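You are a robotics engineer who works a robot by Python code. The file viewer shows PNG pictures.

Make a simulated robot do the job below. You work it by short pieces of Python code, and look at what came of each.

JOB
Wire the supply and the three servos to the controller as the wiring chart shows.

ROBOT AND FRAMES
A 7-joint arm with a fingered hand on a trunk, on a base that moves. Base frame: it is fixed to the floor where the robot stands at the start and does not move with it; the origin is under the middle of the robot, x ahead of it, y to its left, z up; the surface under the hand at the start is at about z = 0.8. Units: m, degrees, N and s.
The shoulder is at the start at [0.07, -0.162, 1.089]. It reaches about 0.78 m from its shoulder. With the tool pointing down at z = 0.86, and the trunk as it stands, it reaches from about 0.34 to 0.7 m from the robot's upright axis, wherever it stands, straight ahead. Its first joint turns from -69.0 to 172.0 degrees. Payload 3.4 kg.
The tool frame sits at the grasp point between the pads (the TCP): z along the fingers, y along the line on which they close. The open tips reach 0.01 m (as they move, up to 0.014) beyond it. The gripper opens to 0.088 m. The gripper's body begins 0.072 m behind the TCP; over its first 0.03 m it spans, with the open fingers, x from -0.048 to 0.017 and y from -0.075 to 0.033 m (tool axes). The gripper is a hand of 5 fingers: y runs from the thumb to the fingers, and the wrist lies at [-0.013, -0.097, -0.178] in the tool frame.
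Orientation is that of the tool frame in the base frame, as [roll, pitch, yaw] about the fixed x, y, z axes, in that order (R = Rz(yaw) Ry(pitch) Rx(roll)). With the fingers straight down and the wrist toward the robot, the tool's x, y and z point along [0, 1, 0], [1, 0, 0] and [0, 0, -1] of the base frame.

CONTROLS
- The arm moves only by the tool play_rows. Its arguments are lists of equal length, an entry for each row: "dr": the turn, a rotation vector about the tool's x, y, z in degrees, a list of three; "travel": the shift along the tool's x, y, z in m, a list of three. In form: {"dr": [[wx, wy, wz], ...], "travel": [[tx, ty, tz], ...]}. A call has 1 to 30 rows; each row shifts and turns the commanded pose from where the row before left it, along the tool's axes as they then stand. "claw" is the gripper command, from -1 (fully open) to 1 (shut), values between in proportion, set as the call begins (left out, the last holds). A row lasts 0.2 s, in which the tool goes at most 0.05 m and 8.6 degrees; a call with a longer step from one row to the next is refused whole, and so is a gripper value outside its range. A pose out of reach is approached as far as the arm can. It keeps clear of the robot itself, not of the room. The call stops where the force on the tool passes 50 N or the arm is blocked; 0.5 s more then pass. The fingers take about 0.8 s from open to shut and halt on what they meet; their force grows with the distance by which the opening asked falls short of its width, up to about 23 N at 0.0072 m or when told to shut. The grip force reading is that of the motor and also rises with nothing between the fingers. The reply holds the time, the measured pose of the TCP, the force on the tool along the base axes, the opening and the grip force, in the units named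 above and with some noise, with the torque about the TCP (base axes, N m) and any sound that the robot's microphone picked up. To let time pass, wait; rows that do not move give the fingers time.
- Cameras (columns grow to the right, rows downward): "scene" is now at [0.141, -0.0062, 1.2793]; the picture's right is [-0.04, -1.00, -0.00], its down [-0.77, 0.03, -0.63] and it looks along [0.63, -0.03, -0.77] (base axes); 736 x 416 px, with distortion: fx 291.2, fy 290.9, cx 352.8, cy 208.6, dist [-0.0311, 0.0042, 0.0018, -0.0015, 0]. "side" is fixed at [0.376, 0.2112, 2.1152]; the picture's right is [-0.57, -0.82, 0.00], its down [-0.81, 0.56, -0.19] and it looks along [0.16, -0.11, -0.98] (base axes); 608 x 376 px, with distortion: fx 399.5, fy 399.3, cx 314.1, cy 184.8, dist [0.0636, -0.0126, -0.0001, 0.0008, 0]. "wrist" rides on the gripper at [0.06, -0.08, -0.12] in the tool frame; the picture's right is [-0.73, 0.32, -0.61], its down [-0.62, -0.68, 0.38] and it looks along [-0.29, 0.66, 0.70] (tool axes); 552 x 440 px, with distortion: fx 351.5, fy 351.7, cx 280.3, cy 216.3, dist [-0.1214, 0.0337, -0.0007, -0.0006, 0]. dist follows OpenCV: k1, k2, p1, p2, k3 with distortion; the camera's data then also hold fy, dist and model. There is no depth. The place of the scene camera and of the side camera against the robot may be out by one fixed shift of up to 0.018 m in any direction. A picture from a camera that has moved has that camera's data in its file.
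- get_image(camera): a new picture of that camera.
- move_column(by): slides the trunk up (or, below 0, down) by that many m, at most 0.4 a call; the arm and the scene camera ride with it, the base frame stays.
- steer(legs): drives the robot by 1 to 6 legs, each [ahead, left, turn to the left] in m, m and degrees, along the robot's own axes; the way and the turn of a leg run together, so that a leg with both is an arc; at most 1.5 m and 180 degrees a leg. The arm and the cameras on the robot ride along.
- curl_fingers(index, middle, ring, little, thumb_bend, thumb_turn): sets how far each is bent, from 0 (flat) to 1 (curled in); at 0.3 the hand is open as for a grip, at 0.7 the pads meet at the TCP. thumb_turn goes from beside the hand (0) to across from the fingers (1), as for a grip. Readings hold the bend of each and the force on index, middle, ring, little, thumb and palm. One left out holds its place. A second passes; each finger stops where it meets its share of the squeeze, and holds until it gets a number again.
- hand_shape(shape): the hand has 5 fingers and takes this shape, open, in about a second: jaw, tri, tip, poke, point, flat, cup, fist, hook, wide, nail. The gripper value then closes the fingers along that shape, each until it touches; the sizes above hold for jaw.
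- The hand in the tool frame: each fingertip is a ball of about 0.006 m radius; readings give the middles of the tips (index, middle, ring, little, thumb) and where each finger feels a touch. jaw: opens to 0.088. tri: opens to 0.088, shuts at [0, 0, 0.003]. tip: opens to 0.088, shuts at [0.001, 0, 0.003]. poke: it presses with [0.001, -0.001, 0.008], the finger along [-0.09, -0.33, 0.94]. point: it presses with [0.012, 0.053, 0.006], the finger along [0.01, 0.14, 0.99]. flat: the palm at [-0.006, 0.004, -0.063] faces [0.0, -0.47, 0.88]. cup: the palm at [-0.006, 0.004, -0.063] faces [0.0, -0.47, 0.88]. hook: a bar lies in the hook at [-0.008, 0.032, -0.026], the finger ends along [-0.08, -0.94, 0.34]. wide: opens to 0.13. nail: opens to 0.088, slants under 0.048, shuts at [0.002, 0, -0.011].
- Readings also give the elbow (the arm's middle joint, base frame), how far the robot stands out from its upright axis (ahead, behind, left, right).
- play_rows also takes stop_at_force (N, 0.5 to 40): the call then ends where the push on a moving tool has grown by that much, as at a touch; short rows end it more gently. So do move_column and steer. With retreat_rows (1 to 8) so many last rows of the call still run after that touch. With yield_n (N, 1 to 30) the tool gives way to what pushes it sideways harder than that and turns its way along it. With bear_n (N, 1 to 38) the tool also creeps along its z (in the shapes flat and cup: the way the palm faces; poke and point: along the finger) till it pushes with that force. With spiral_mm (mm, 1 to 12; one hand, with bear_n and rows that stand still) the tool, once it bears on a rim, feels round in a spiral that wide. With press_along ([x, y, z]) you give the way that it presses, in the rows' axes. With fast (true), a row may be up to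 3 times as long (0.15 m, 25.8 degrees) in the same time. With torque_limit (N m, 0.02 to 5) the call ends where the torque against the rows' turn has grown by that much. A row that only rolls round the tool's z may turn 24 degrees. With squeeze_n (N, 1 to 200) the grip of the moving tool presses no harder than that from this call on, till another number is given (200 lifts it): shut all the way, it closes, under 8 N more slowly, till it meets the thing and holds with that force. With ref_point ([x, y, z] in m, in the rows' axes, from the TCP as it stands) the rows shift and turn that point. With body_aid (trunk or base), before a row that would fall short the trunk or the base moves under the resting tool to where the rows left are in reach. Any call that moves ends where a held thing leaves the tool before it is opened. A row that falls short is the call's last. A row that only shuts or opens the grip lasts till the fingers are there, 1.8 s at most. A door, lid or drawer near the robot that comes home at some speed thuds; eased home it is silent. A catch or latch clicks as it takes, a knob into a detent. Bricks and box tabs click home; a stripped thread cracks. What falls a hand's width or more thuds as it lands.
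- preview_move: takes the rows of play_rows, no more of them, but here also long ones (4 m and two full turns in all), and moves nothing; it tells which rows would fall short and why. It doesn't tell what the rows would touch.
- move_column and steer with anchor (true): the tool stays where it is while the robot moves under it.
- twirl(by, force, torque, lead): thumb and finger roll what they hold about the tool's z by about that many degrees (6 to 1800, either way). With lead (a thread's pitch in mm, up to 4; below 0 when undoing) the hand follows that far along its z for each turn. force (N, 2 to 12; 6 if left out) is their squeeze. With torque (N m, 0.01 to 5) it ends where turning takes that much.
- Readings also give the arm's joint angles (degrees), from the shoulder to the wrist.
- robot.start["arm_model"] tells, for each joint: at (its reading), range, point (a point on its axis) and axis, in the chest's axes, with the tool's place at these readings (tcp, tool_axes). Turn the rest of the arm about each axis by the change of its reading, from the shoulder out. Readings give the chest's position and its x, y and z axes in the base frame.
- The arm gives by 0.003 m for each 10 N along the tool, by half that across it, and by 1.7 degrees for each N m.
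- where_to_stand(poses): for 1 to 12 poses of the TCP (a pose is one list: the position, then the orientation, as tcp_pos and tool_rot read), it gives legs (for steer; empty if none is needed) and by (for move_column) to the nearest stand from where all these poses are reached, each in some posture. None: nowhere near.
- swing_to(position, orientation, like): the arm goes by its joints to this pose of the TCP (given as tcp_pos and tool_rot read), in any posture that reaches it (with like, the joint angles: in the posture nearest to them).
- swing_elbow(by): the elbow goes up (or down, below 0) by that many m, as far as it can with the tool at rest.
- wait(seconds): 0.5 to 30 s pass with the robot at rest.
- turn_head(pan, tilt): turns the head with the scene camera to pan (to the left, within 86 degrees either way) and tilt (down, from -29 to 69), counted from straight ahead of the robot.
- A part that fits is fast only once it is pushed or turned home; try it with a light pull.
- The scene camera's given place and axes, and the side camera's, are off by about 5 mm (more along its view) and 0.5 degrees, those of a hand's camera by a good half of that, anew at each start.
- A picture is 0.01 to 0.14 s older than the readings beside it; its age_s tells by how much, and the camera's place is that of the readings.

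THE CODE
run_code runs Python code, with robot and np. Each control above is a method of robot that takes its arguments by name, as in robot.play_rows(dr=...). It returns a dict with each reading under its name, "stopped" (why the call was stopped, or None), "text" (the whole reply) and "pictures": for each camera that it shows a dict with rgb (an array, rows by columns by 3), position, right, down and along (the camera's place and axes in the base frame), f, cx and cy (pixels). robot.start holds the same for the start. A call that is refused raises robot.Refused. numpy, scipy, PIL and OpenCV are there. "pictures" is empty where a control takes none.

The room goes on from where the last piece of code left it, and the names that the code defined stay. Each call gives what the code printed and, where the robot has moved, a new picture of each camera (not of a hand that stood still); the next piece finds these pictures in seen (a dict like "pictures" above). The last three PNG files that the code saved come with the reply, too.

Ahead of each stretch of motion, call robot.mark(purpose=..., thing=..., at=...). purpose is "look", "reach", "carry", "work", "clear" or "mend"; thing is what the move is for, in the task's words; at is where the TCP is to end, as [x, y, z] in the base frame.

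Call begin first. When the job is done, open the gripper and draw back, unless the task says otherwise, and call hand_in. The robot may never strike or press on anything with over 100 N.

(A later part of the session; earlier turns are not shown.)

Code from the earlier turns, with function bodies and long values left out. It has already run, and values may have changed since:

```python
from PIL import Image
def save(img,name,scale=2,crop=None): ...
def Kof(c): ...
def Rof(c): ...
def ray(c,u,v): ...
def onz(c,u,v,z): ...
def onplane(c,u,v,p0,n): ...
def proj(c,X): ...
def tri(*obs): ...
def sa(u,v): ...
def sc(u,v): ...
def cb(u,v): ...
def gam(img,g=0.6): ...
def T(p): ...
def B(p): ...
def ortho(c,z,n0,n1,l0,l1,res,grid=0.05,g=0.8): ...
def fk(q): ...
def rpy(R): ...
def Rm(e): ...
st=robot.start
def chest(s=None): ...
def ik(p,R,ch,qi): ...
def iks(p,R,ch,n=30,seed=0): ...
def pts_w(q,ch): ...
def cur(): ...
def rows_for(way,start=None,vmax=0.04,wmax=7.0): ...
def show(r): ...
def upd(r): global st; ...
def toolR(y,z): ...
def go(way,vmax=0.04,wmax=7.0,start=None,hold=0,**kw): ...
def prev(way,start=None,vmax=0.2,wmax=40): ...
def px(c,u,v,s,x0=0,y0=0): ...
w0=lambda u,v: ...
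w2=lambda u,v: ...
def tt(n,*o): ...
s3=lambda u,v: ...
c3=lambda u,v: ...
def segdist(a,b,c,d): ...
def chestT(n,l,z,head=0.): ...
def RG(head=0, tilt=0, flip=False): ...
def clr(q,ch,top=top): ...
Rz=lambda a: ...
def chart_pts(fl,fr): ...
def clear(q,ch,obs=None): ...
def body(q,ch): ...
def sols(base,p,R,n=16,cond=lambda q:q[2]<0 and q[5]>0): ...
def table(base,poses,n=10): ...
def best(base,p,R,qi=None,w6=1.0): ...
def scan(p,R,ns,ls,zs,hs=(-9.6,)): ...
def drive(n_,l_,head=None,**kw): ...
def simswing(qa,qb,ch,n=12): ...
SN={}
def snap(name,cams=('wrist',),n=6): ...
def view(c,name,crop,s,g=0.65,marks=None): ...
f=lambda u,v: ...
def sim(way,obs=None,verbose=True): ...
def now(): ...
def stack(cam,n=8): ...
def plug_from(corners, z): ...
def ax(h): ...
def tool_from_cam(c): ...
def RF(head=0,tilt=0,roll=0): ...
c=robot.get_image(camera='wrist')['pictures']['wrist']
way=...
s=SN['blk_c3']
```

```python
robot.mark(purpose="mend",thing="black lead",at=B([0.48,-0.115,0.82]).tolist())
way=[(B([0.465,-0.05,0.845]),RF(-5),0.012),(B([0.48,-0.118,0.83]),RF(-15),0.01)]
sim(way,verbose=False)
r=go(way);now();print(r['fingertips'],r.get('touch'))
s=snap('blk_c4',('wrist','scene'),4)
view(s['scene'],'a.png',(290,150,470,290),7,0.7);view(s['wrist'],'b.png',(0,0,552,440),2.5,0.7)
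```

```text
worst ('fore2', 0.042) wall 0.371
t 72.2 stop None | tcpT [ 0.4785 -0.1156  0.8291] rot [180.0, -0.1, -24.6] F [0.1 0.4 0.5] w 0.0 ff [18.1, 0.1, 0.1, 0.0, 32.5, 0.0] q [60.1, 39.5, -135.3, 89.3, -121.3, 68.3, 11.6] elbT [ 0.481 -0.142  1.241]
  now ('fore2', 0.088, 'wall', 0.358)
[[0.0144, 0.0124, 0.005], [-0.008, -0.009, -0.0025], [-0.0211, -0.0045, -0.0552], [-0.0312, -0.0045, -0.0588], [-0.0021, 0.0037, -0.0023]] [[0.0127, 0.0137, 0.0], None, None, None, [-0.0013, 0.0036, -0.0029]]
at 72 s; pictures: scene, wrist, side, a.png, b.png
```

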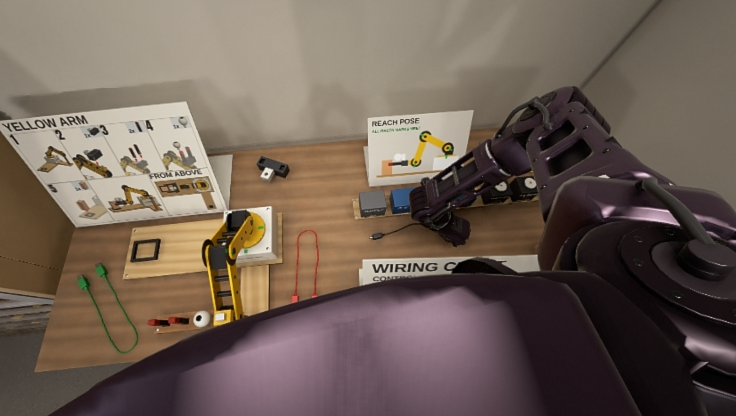

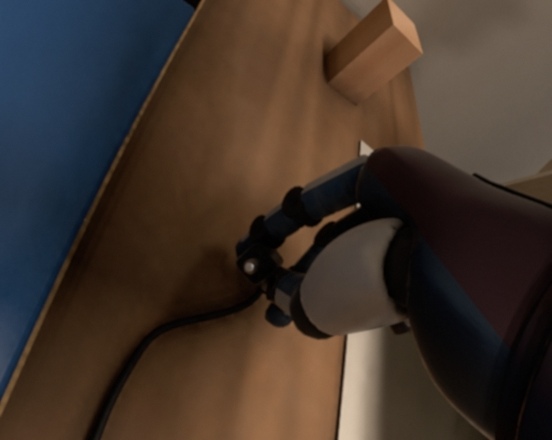

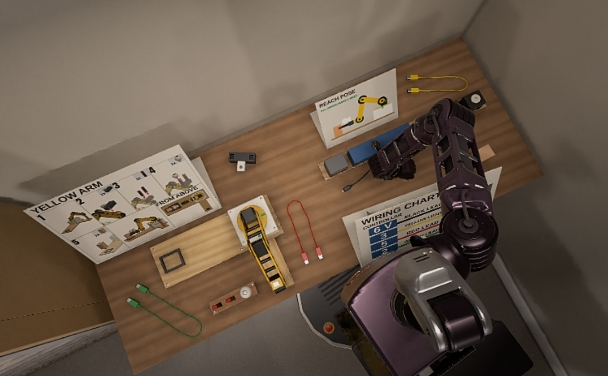

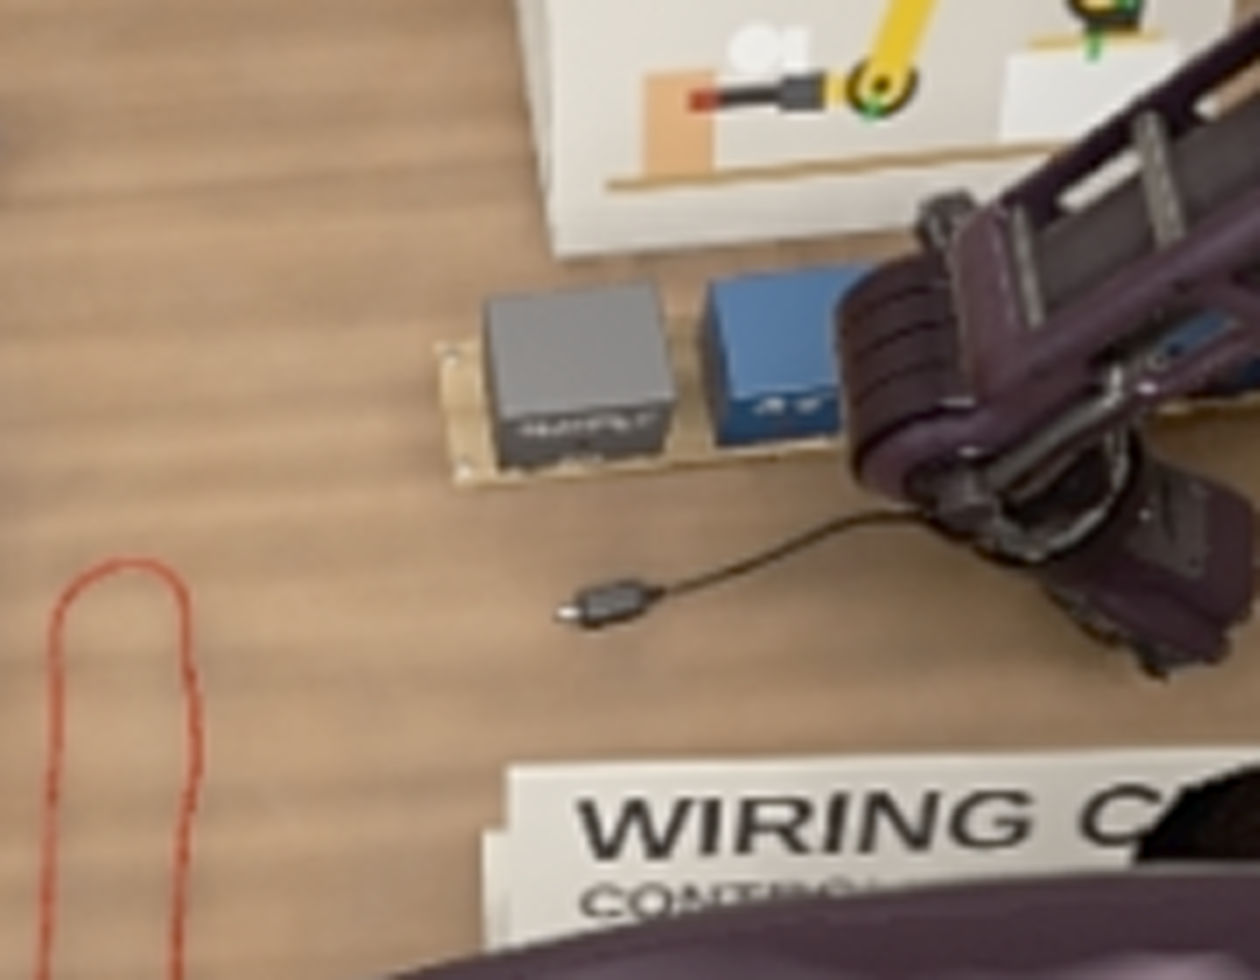

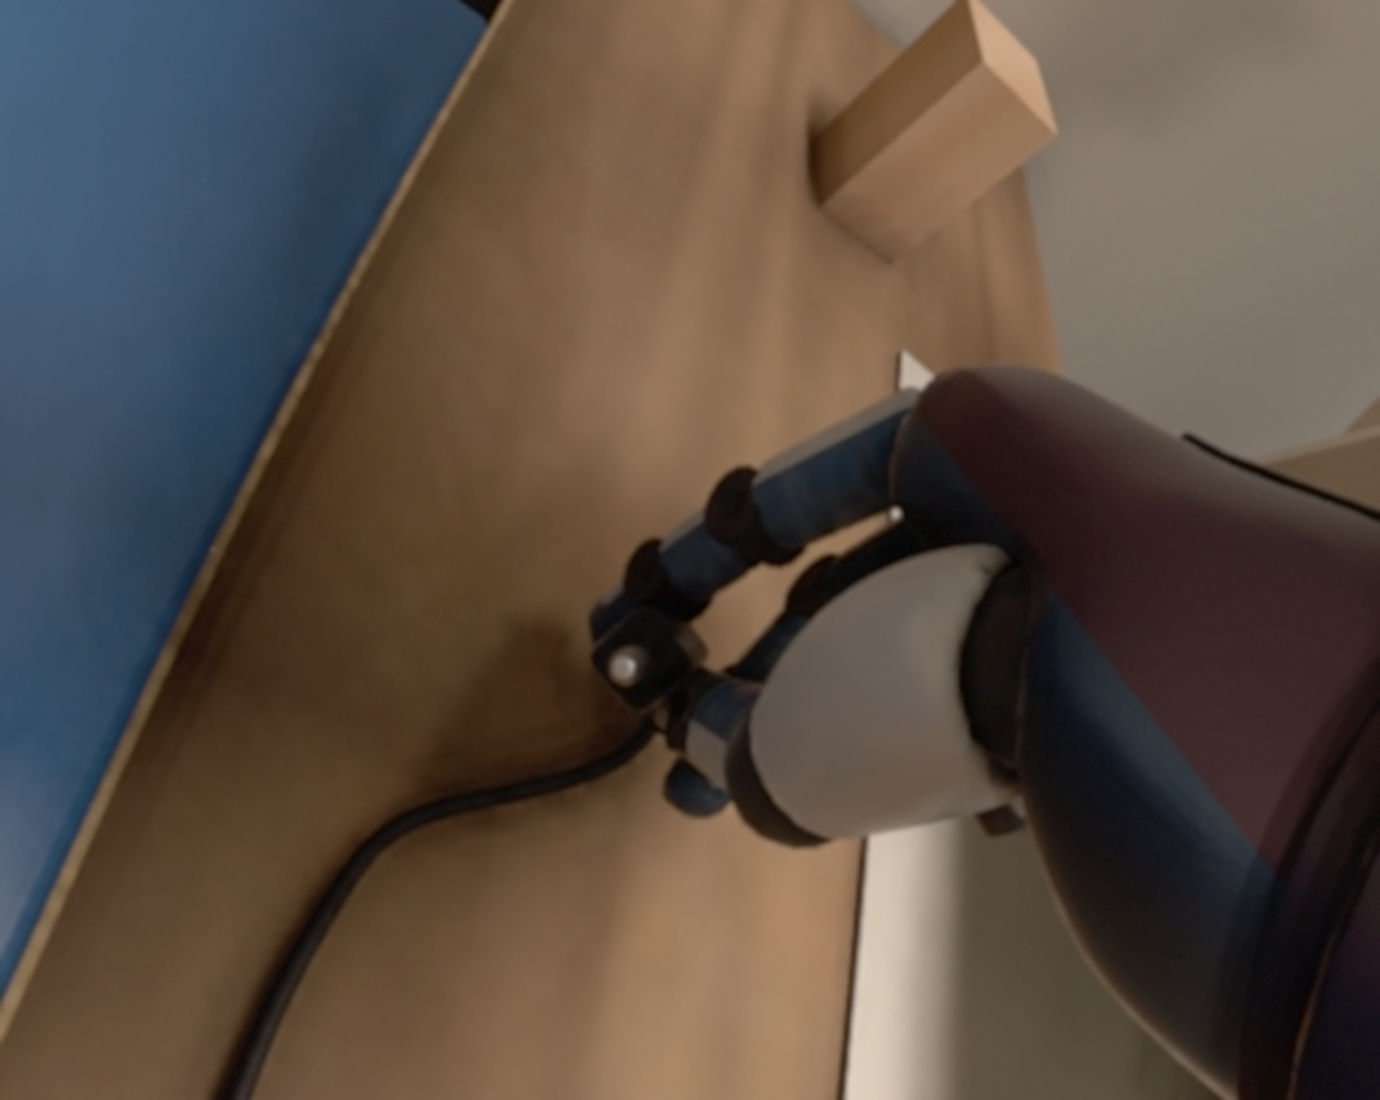

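```python
p,R=cur()
r=go([(B([0.49,-0.125,0.822]),RF(-20))],vmax=0.005,stop_at_force=3)
r=upd(robot.play_rows(dr=[[0,0,0]],travel=[[0,0,0]],claw=0.0))
way=[(B([0.49,-0.125,0.85]),RF(-25)),(B([0.48,-0.135,0.875]),RF(-80))]
sim(way,verbose=False)
r=go(way,vmax=0.02);now();print(r['fingertips'])
s=snap('blk_r',('wrist','scene'),4)
view(s['scene'],'a.png',(330,150,510,290),7,0.7);view(s['wrist'],'b.png',(0,0,552,440),2.5,0.7)
```

```text
t 73.5 stop None | tcpT [ 0.4913 -0.1273  0.8221] rot [-179.9, 0.2, -29.7] F [-0.5  0.9 -0.1] w 0.0 ff [17.8, 0.0, 0.0, 0.0, 32.7, 0.1] q [57.9, 40.2, -131.4, 82.7, -117.2, 66.9, 7.4] elbT [ 0.479 -0.146  1.232]
t 75.3 stop None | tcpT [ 0.4913 -0.1274  0.8224] rot [180.0, 0.2, -29.6] F [-0.2 -0.4  0.8] w 0.0489 ff [15.9, 15.4, 0.0, 0.0, 0.1, 0.0] q [58.0, 40.2, -131.5, 82.9, -117.3, 67.0, 7.5] elbT [ 0.479 -0.146  1.232]
  worst ('fing', 0.101) wall 0.302
t 78.2 stop None | tcpT [ 0.4798 -0.134   0.8738] rot [-179.7, -0.1, -90.0] F [ 0.   1.1 -1.1] w 0.0436 ff [31.4, 31.4, 0.1, 0.1, 0.1, 0.0] q [59.2, 54.7, -115.5, 81.7, -83.5, 70.2, 25.3] elbT [ 0.449 -0.201  1.262]
  now ('fing', 0.106, 'wall', 0.295)
[[0.0098, 0.0289, 0.0032], [-0.01, 0.0259, 0.0035], [-0.0211, -0.0059, -0.0469], [-0.0311, -0.0056, -0.0522], [0.001, -0.0281, 0.0023]]
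at 78 s; pictures: scene, wrist, side, a.png, b.png
```

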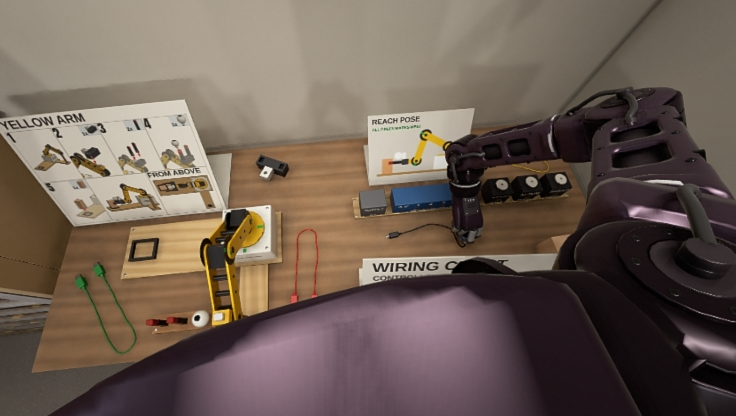

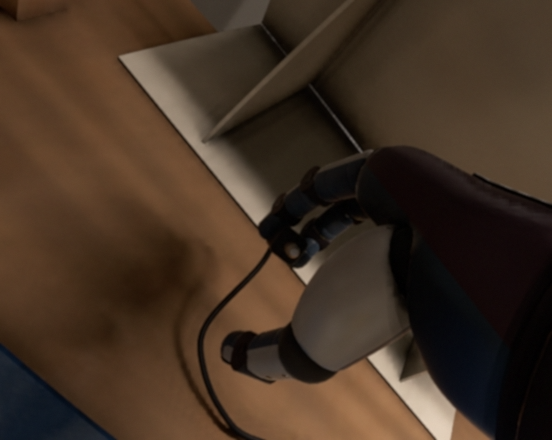

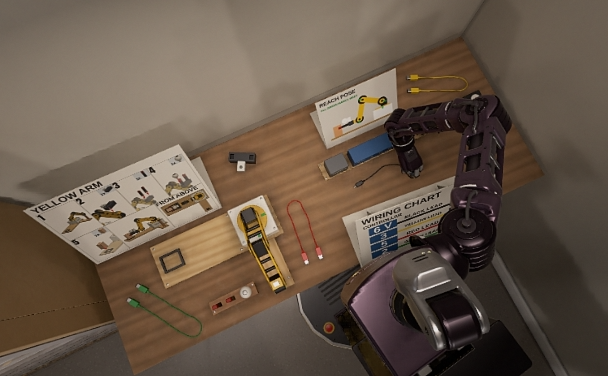

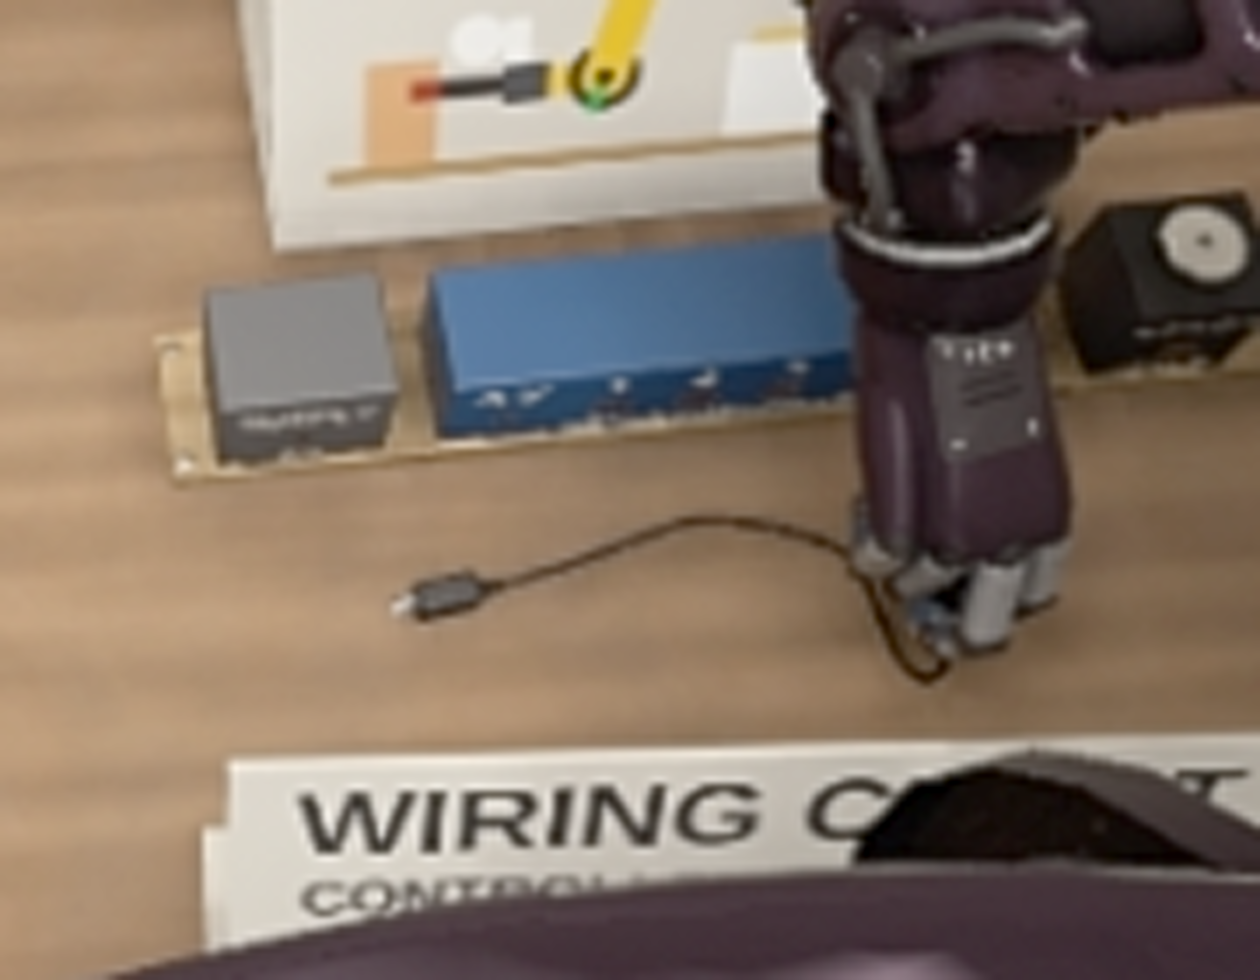

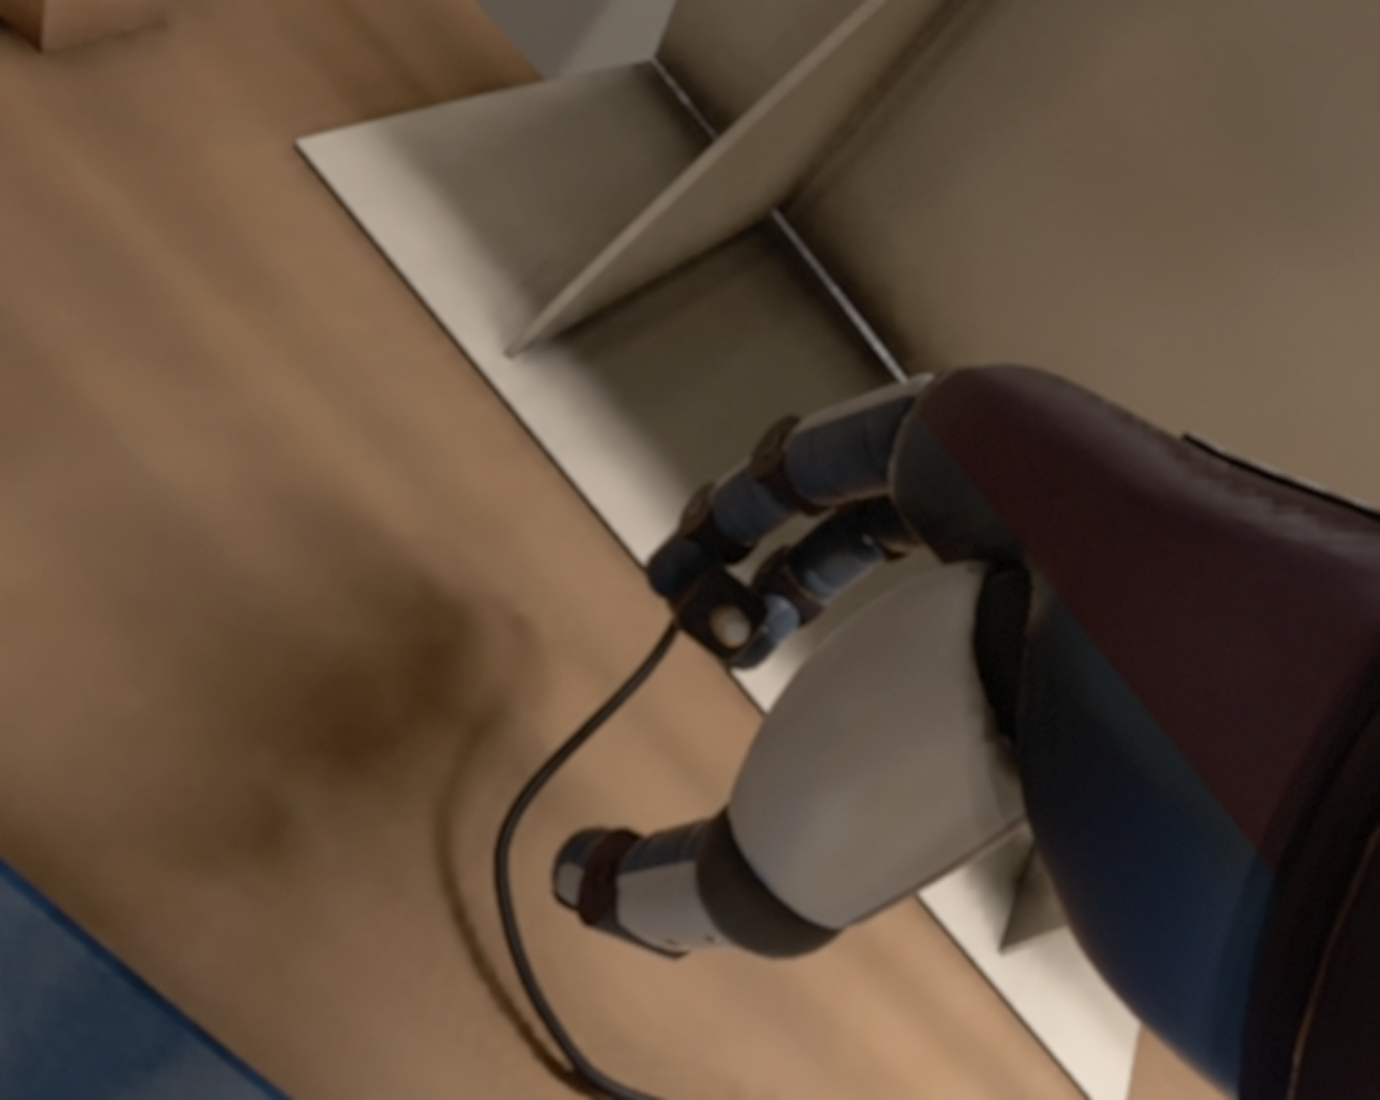

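```python
robot.mark(purpose="mend",thing="black lead",at=B([0.507,-0.155,0.827]).tolist())
r=go([(B([0.507,-0.155,0.827]),RF(-75))],vmax=0.012,stop_at_force=4);print(r['bend'])
r=upd(robot.curl_fingers(index=0.62,middle=0.3));print(r['fingertips'],r['bend'])
s=snap('blk_r2',('wrist',),3);view(s['wrist'],'b.png',(0,0,552,440),2.5,0.7)
```

```text
t 81.6 stop None | tcpT [ 0.5081 -0.1564  0.8266] rot [-180.0, 0.1, -84.6] F [ 0.2 -1.  -0.6] w 0.0441 ff [0.0, 0.1, 0.0, 0.0, 0.0, 0.0] q [52.8, 45.4, -113.9, 59.6, -80.7, 69.8, 8.9] elbT [ 0.458 -0.165  1.222]
[0.5, 0.5, 0.95, 0.96, 0.5, 1.0]
t 82.5 stop None | tcpT [ 0.5079 -0.1562  0.8265] rot [-180.0, 0.1, -84.6] F [0.  0.4 0.4] w 0.0294 ff [0.0, 0.1, 0.1, 0.1, 0.0, 0.0] q [52.7, 45.3, -113.9, 59.7, -80.8, 69.8, 8.9] elbT [ 0.458 -0.165  1.222]
[[0.0043, 0.0154, 0.0035], [-0.0082, 0.0497, 0.003], [-0.0211, -0.0059, -0.0469], [-0.0311, -0.0056, -0.0522], [0.001, -0.0281, 0.0023]] [0.61, 0.3, 0.95, 0.96, 0.5, 1.0]
at 83 s; pictures: scene, wrist, side, b.png
```

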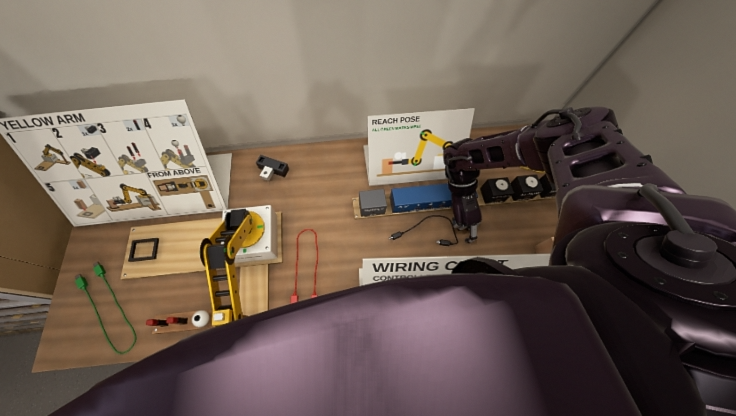

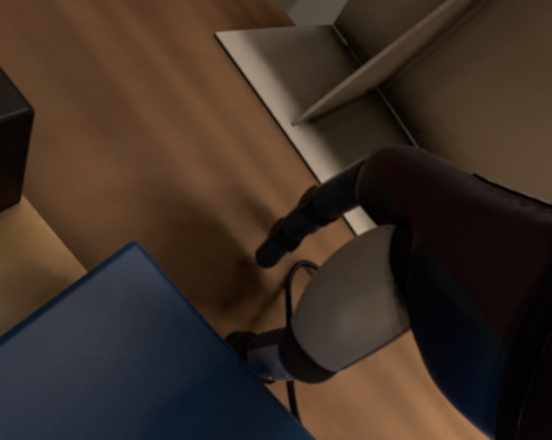

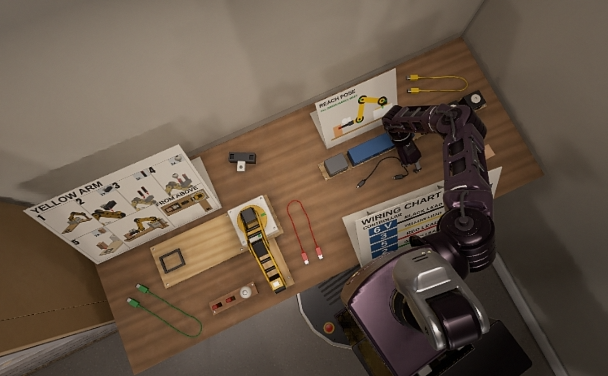

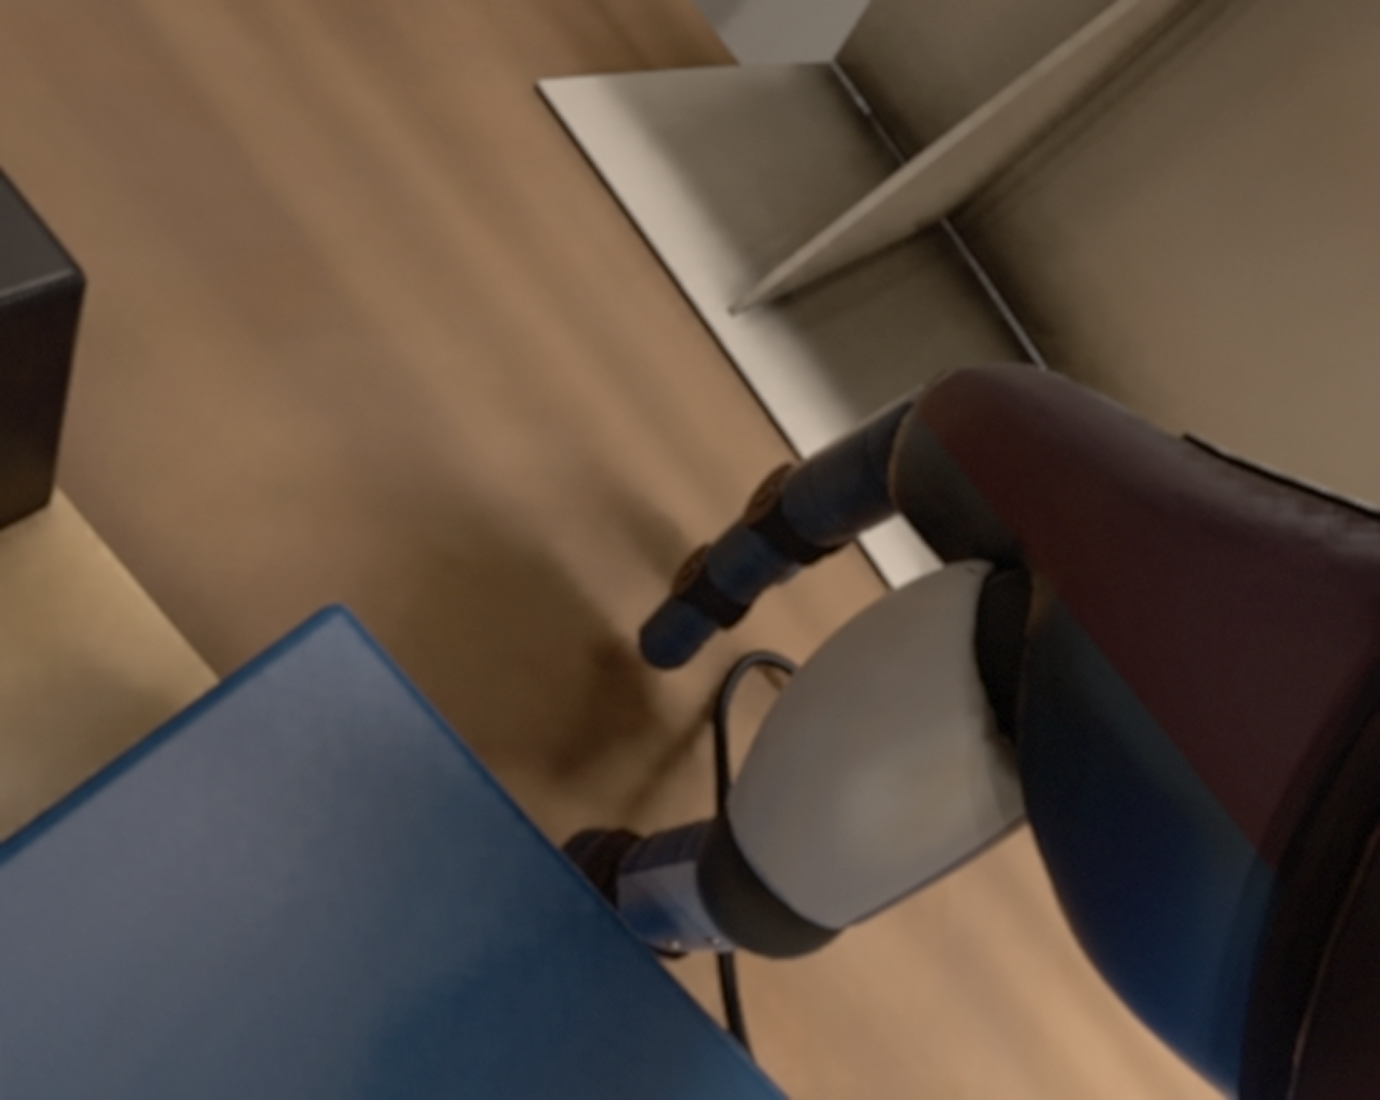

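```python
s=snap('blk_r3',('scene','side'),6)
Image.fromarray(ortho(s['scene'],0.805,0.38,0.66,-0.25,0.2,0.00035,0.02,0.7)).save('a.png')
Image.fromarray(ortho(s['side'],0.805,0.38,0.66,-0.25,0.2,0.00035,0.02,0.7)).save('b.png')
```

```text
at 83 s; pictures: a.png, b.png
```

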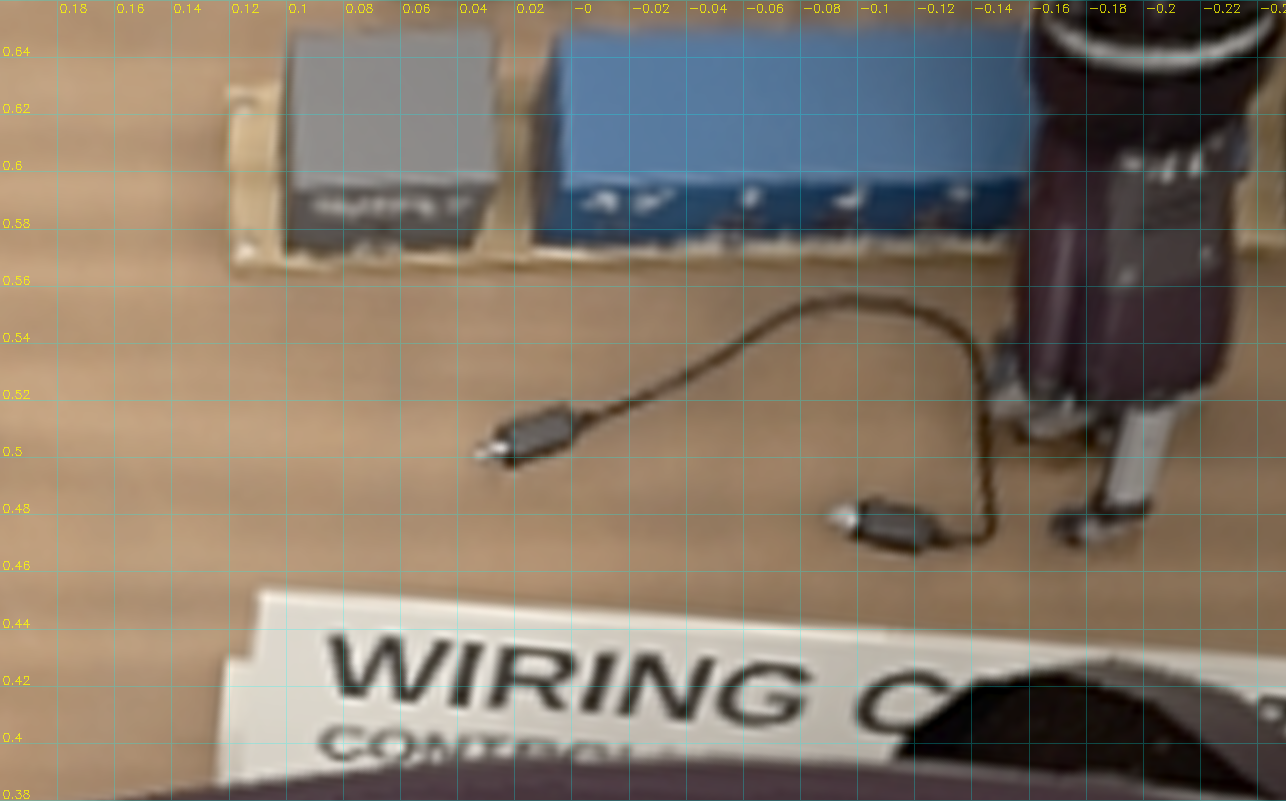

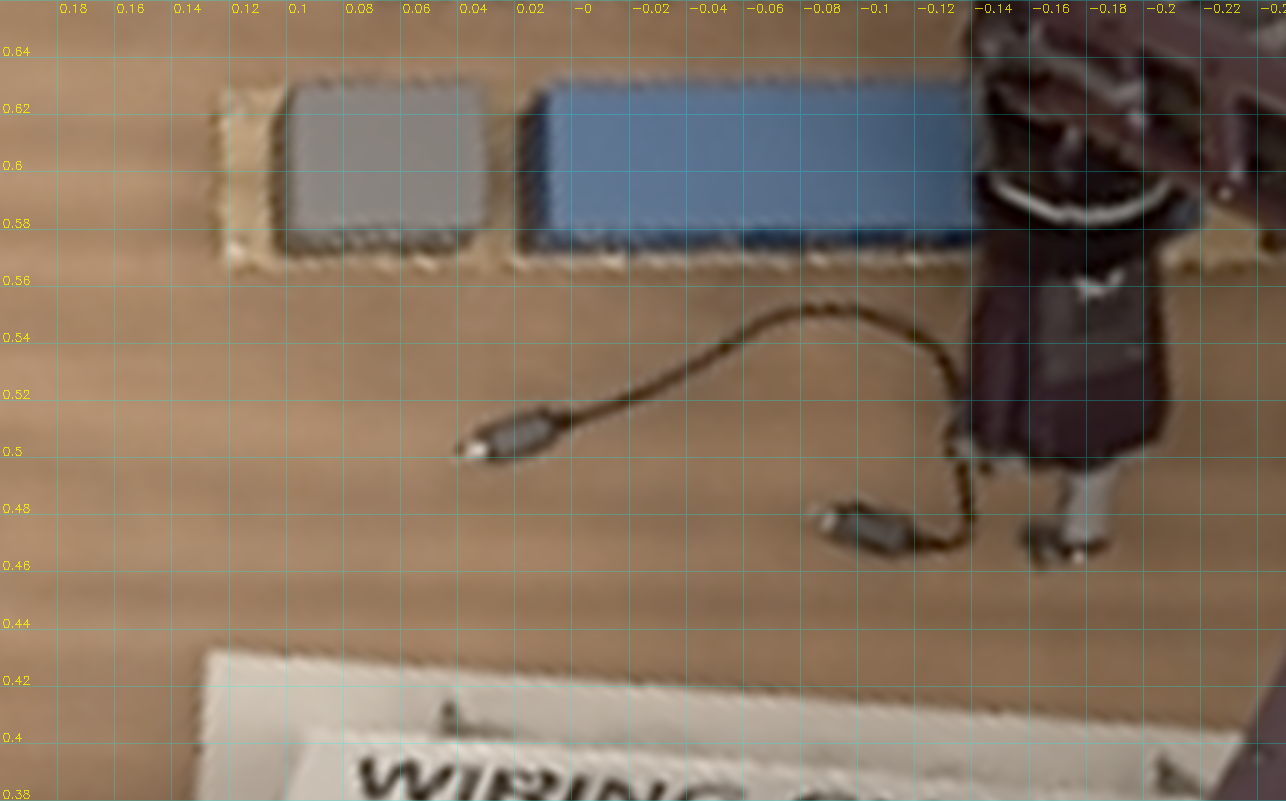

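```python
robot.mark(purpose="mend",thing="black lead",at=B([0.47,0.055,0.811]).tolist())
way=[(B([0.495,-0.14,0.87]),RF(-70)),(B([0.472,0.055,0.855]),RF(-25))]
sim(way+[(B([0.472,0.055,0.811]),RF(-25))])
r=go(way,vmax=0.025,claw=0.1);now();print(r['fingertips'])
s=snap('blk_n',('wrist',),4);wn=view(s['wrist'],'b.png',(120,140,340,360),6,0.6)
Image.fromarray(ortho(s['wrist'],0.806,0.44,0.56,-0.06,0.1,0.00015,0.01,0.6)).save('a.png')
```

```text
sim [ 0.495 -0.14   0.87 ] [  60.   52. -116.   79.  -88.   73.   18.] [ 0.46 -0.19  1.26] ('fing', 0.109, 'wall', 0.306)
  sim [0.472 0.055 0.855] [  61.   20. -126.   88. -104.   81.   26.] [ 0.51 -0.04  1.22] ('fing', 0.05, 'wall', 0.461)
  sim [0.472 0.055 0.811] [  56.   16. -126.   76. -105.   77.   21.] [ 0.5  -0.02  1.19] ('fing', 0.035, 'wall', 0.478)
  worst ('fing', 0.035) wall 0.306
t 85.0 stop None | tcpT [0.4709 0.0567 0.8536] rot [179.9, 0.0, -34.4] F [0.  0.  0.7] w 0.0396 ff [0.1, 0.1, 0.0, 0.0, 0.1, 0.0] q [66.2, 16.7, -133.3, 89.2, -98.9, 75.5, 28.0] elbT [ 0.522 -0.022  1.228]
  now ('fing', 0.049, 'wall', 0.481)
[[0.0072, 0.0255, 0.0037], [-0.0077, 0.0262, 0.0029], [-0.0211, -0.0059, -0.0469], [-0.0311, -0.0056, -0.0522], [-0.0004, -0.0255, 0.0017]]
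at 85 s; pictures: scene, wrist, side, b.png, a.png
```

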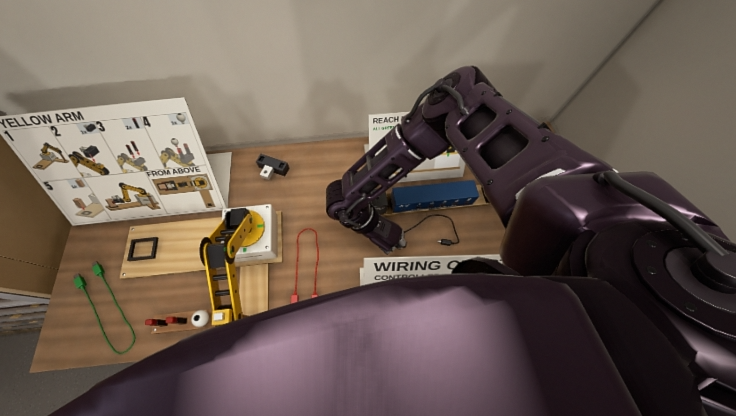

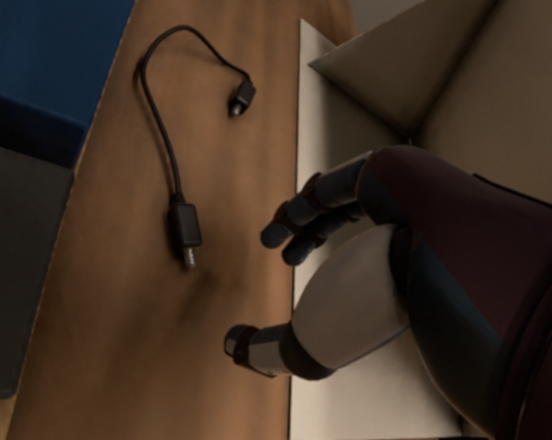

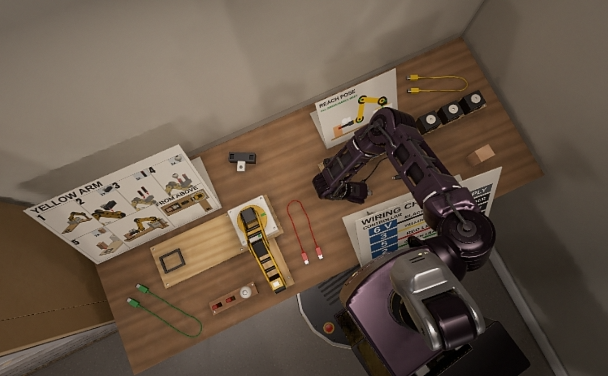

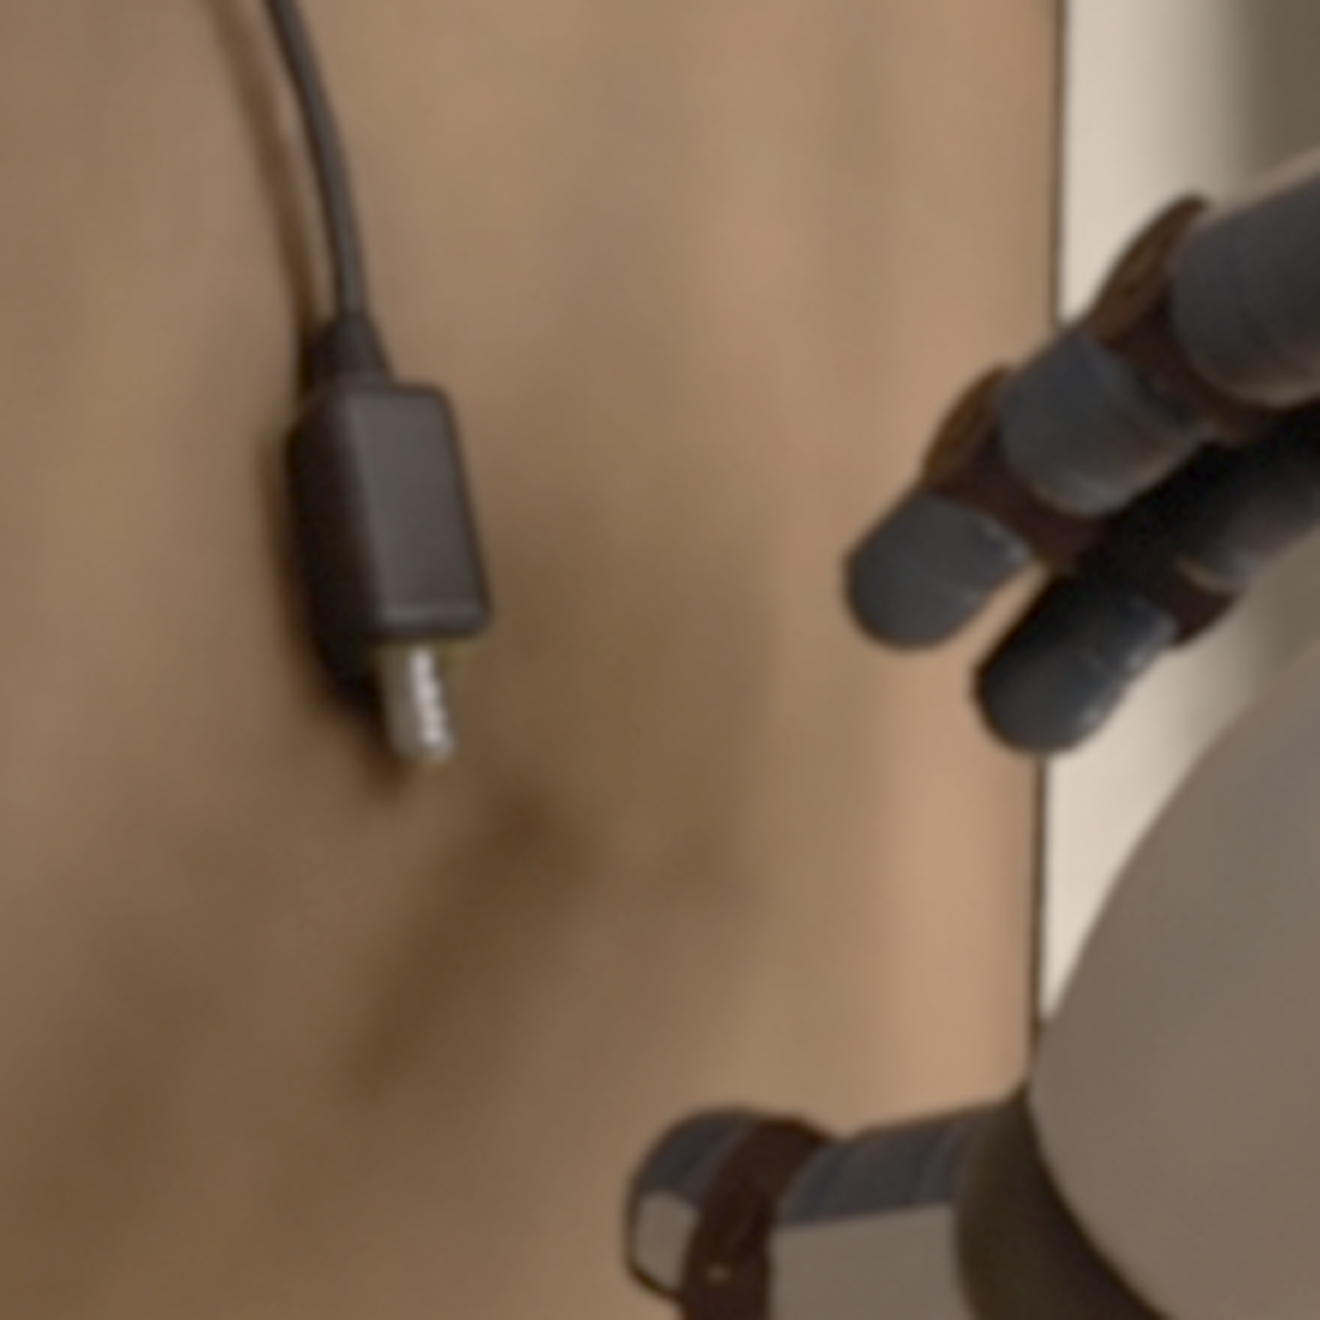

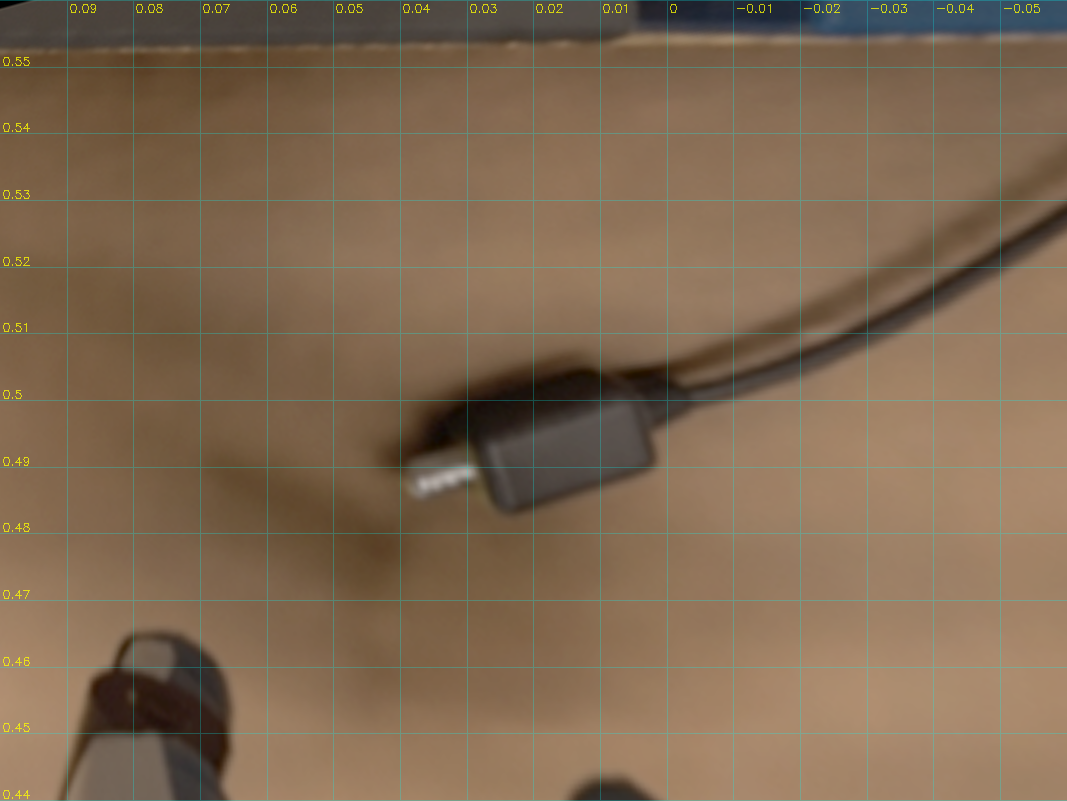

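```python
IDX=np.array([0.0072,0.0255,0.0]);piv=np.array([0.497,0.011])
def at_idx(n_,l_,z,h): R=RF(h);return (B([n_,l_,z])-R@IDX,R)
way=[at_idx(0.472,0.031,0.83,-25)+(0.02,),at_idx(0.473,0.031,0.8118,-25)+(0.008,)]
for a_,h in [(120,-25),(100,-25),(80,-22),(60,-20),(40,-16),(20,-12),(8,-10)]:
    way.append(at_idx(piv[0]+0.025*np.cos(np.radians(a_)),piv[1]+0.025*np.sin(np.radians(a_)),0.8118,h)+(0.005,))
way.append(at_idx(0.521,0.019,0.82,-10)+(0.01,));way.append(at_idx(0.508,0.0,0.85,-5)+(0.02,))
sim(way,verbose=False)
r=go(way);now()
s=snap('blk_n2',('wrist',),4);wn=view(s['wrist'],'b.png',(120,140,340,360),6,0.6)
Image.fromarray(ortho(s['wrist'],0.806,0.44,0.56,-0.06,0.1,0.00015,0.01,0.6)).save('a.png')
```

```text
worst ('fing', 0.04) wall 0.474
t 90.7 stop None | tcpT [0.5012 0.0255 0.852 ] rot [179.7, 0.2, -14.8] F [0.2 0.6 0.9] w 0.0396 ff [0.0, 0.0, 0.1, 0.0, 0.0, 0.0] q [69.6, 17.3, -140.5, 91.8, -108.7, 73.9, 16.6] elbT [ 0.527 -0.023  1.244]
  now ('fore2', 0.083, 'wall', 0.475)
at 91 s; pictures: scene, wrist, side, b.png, a.png
```

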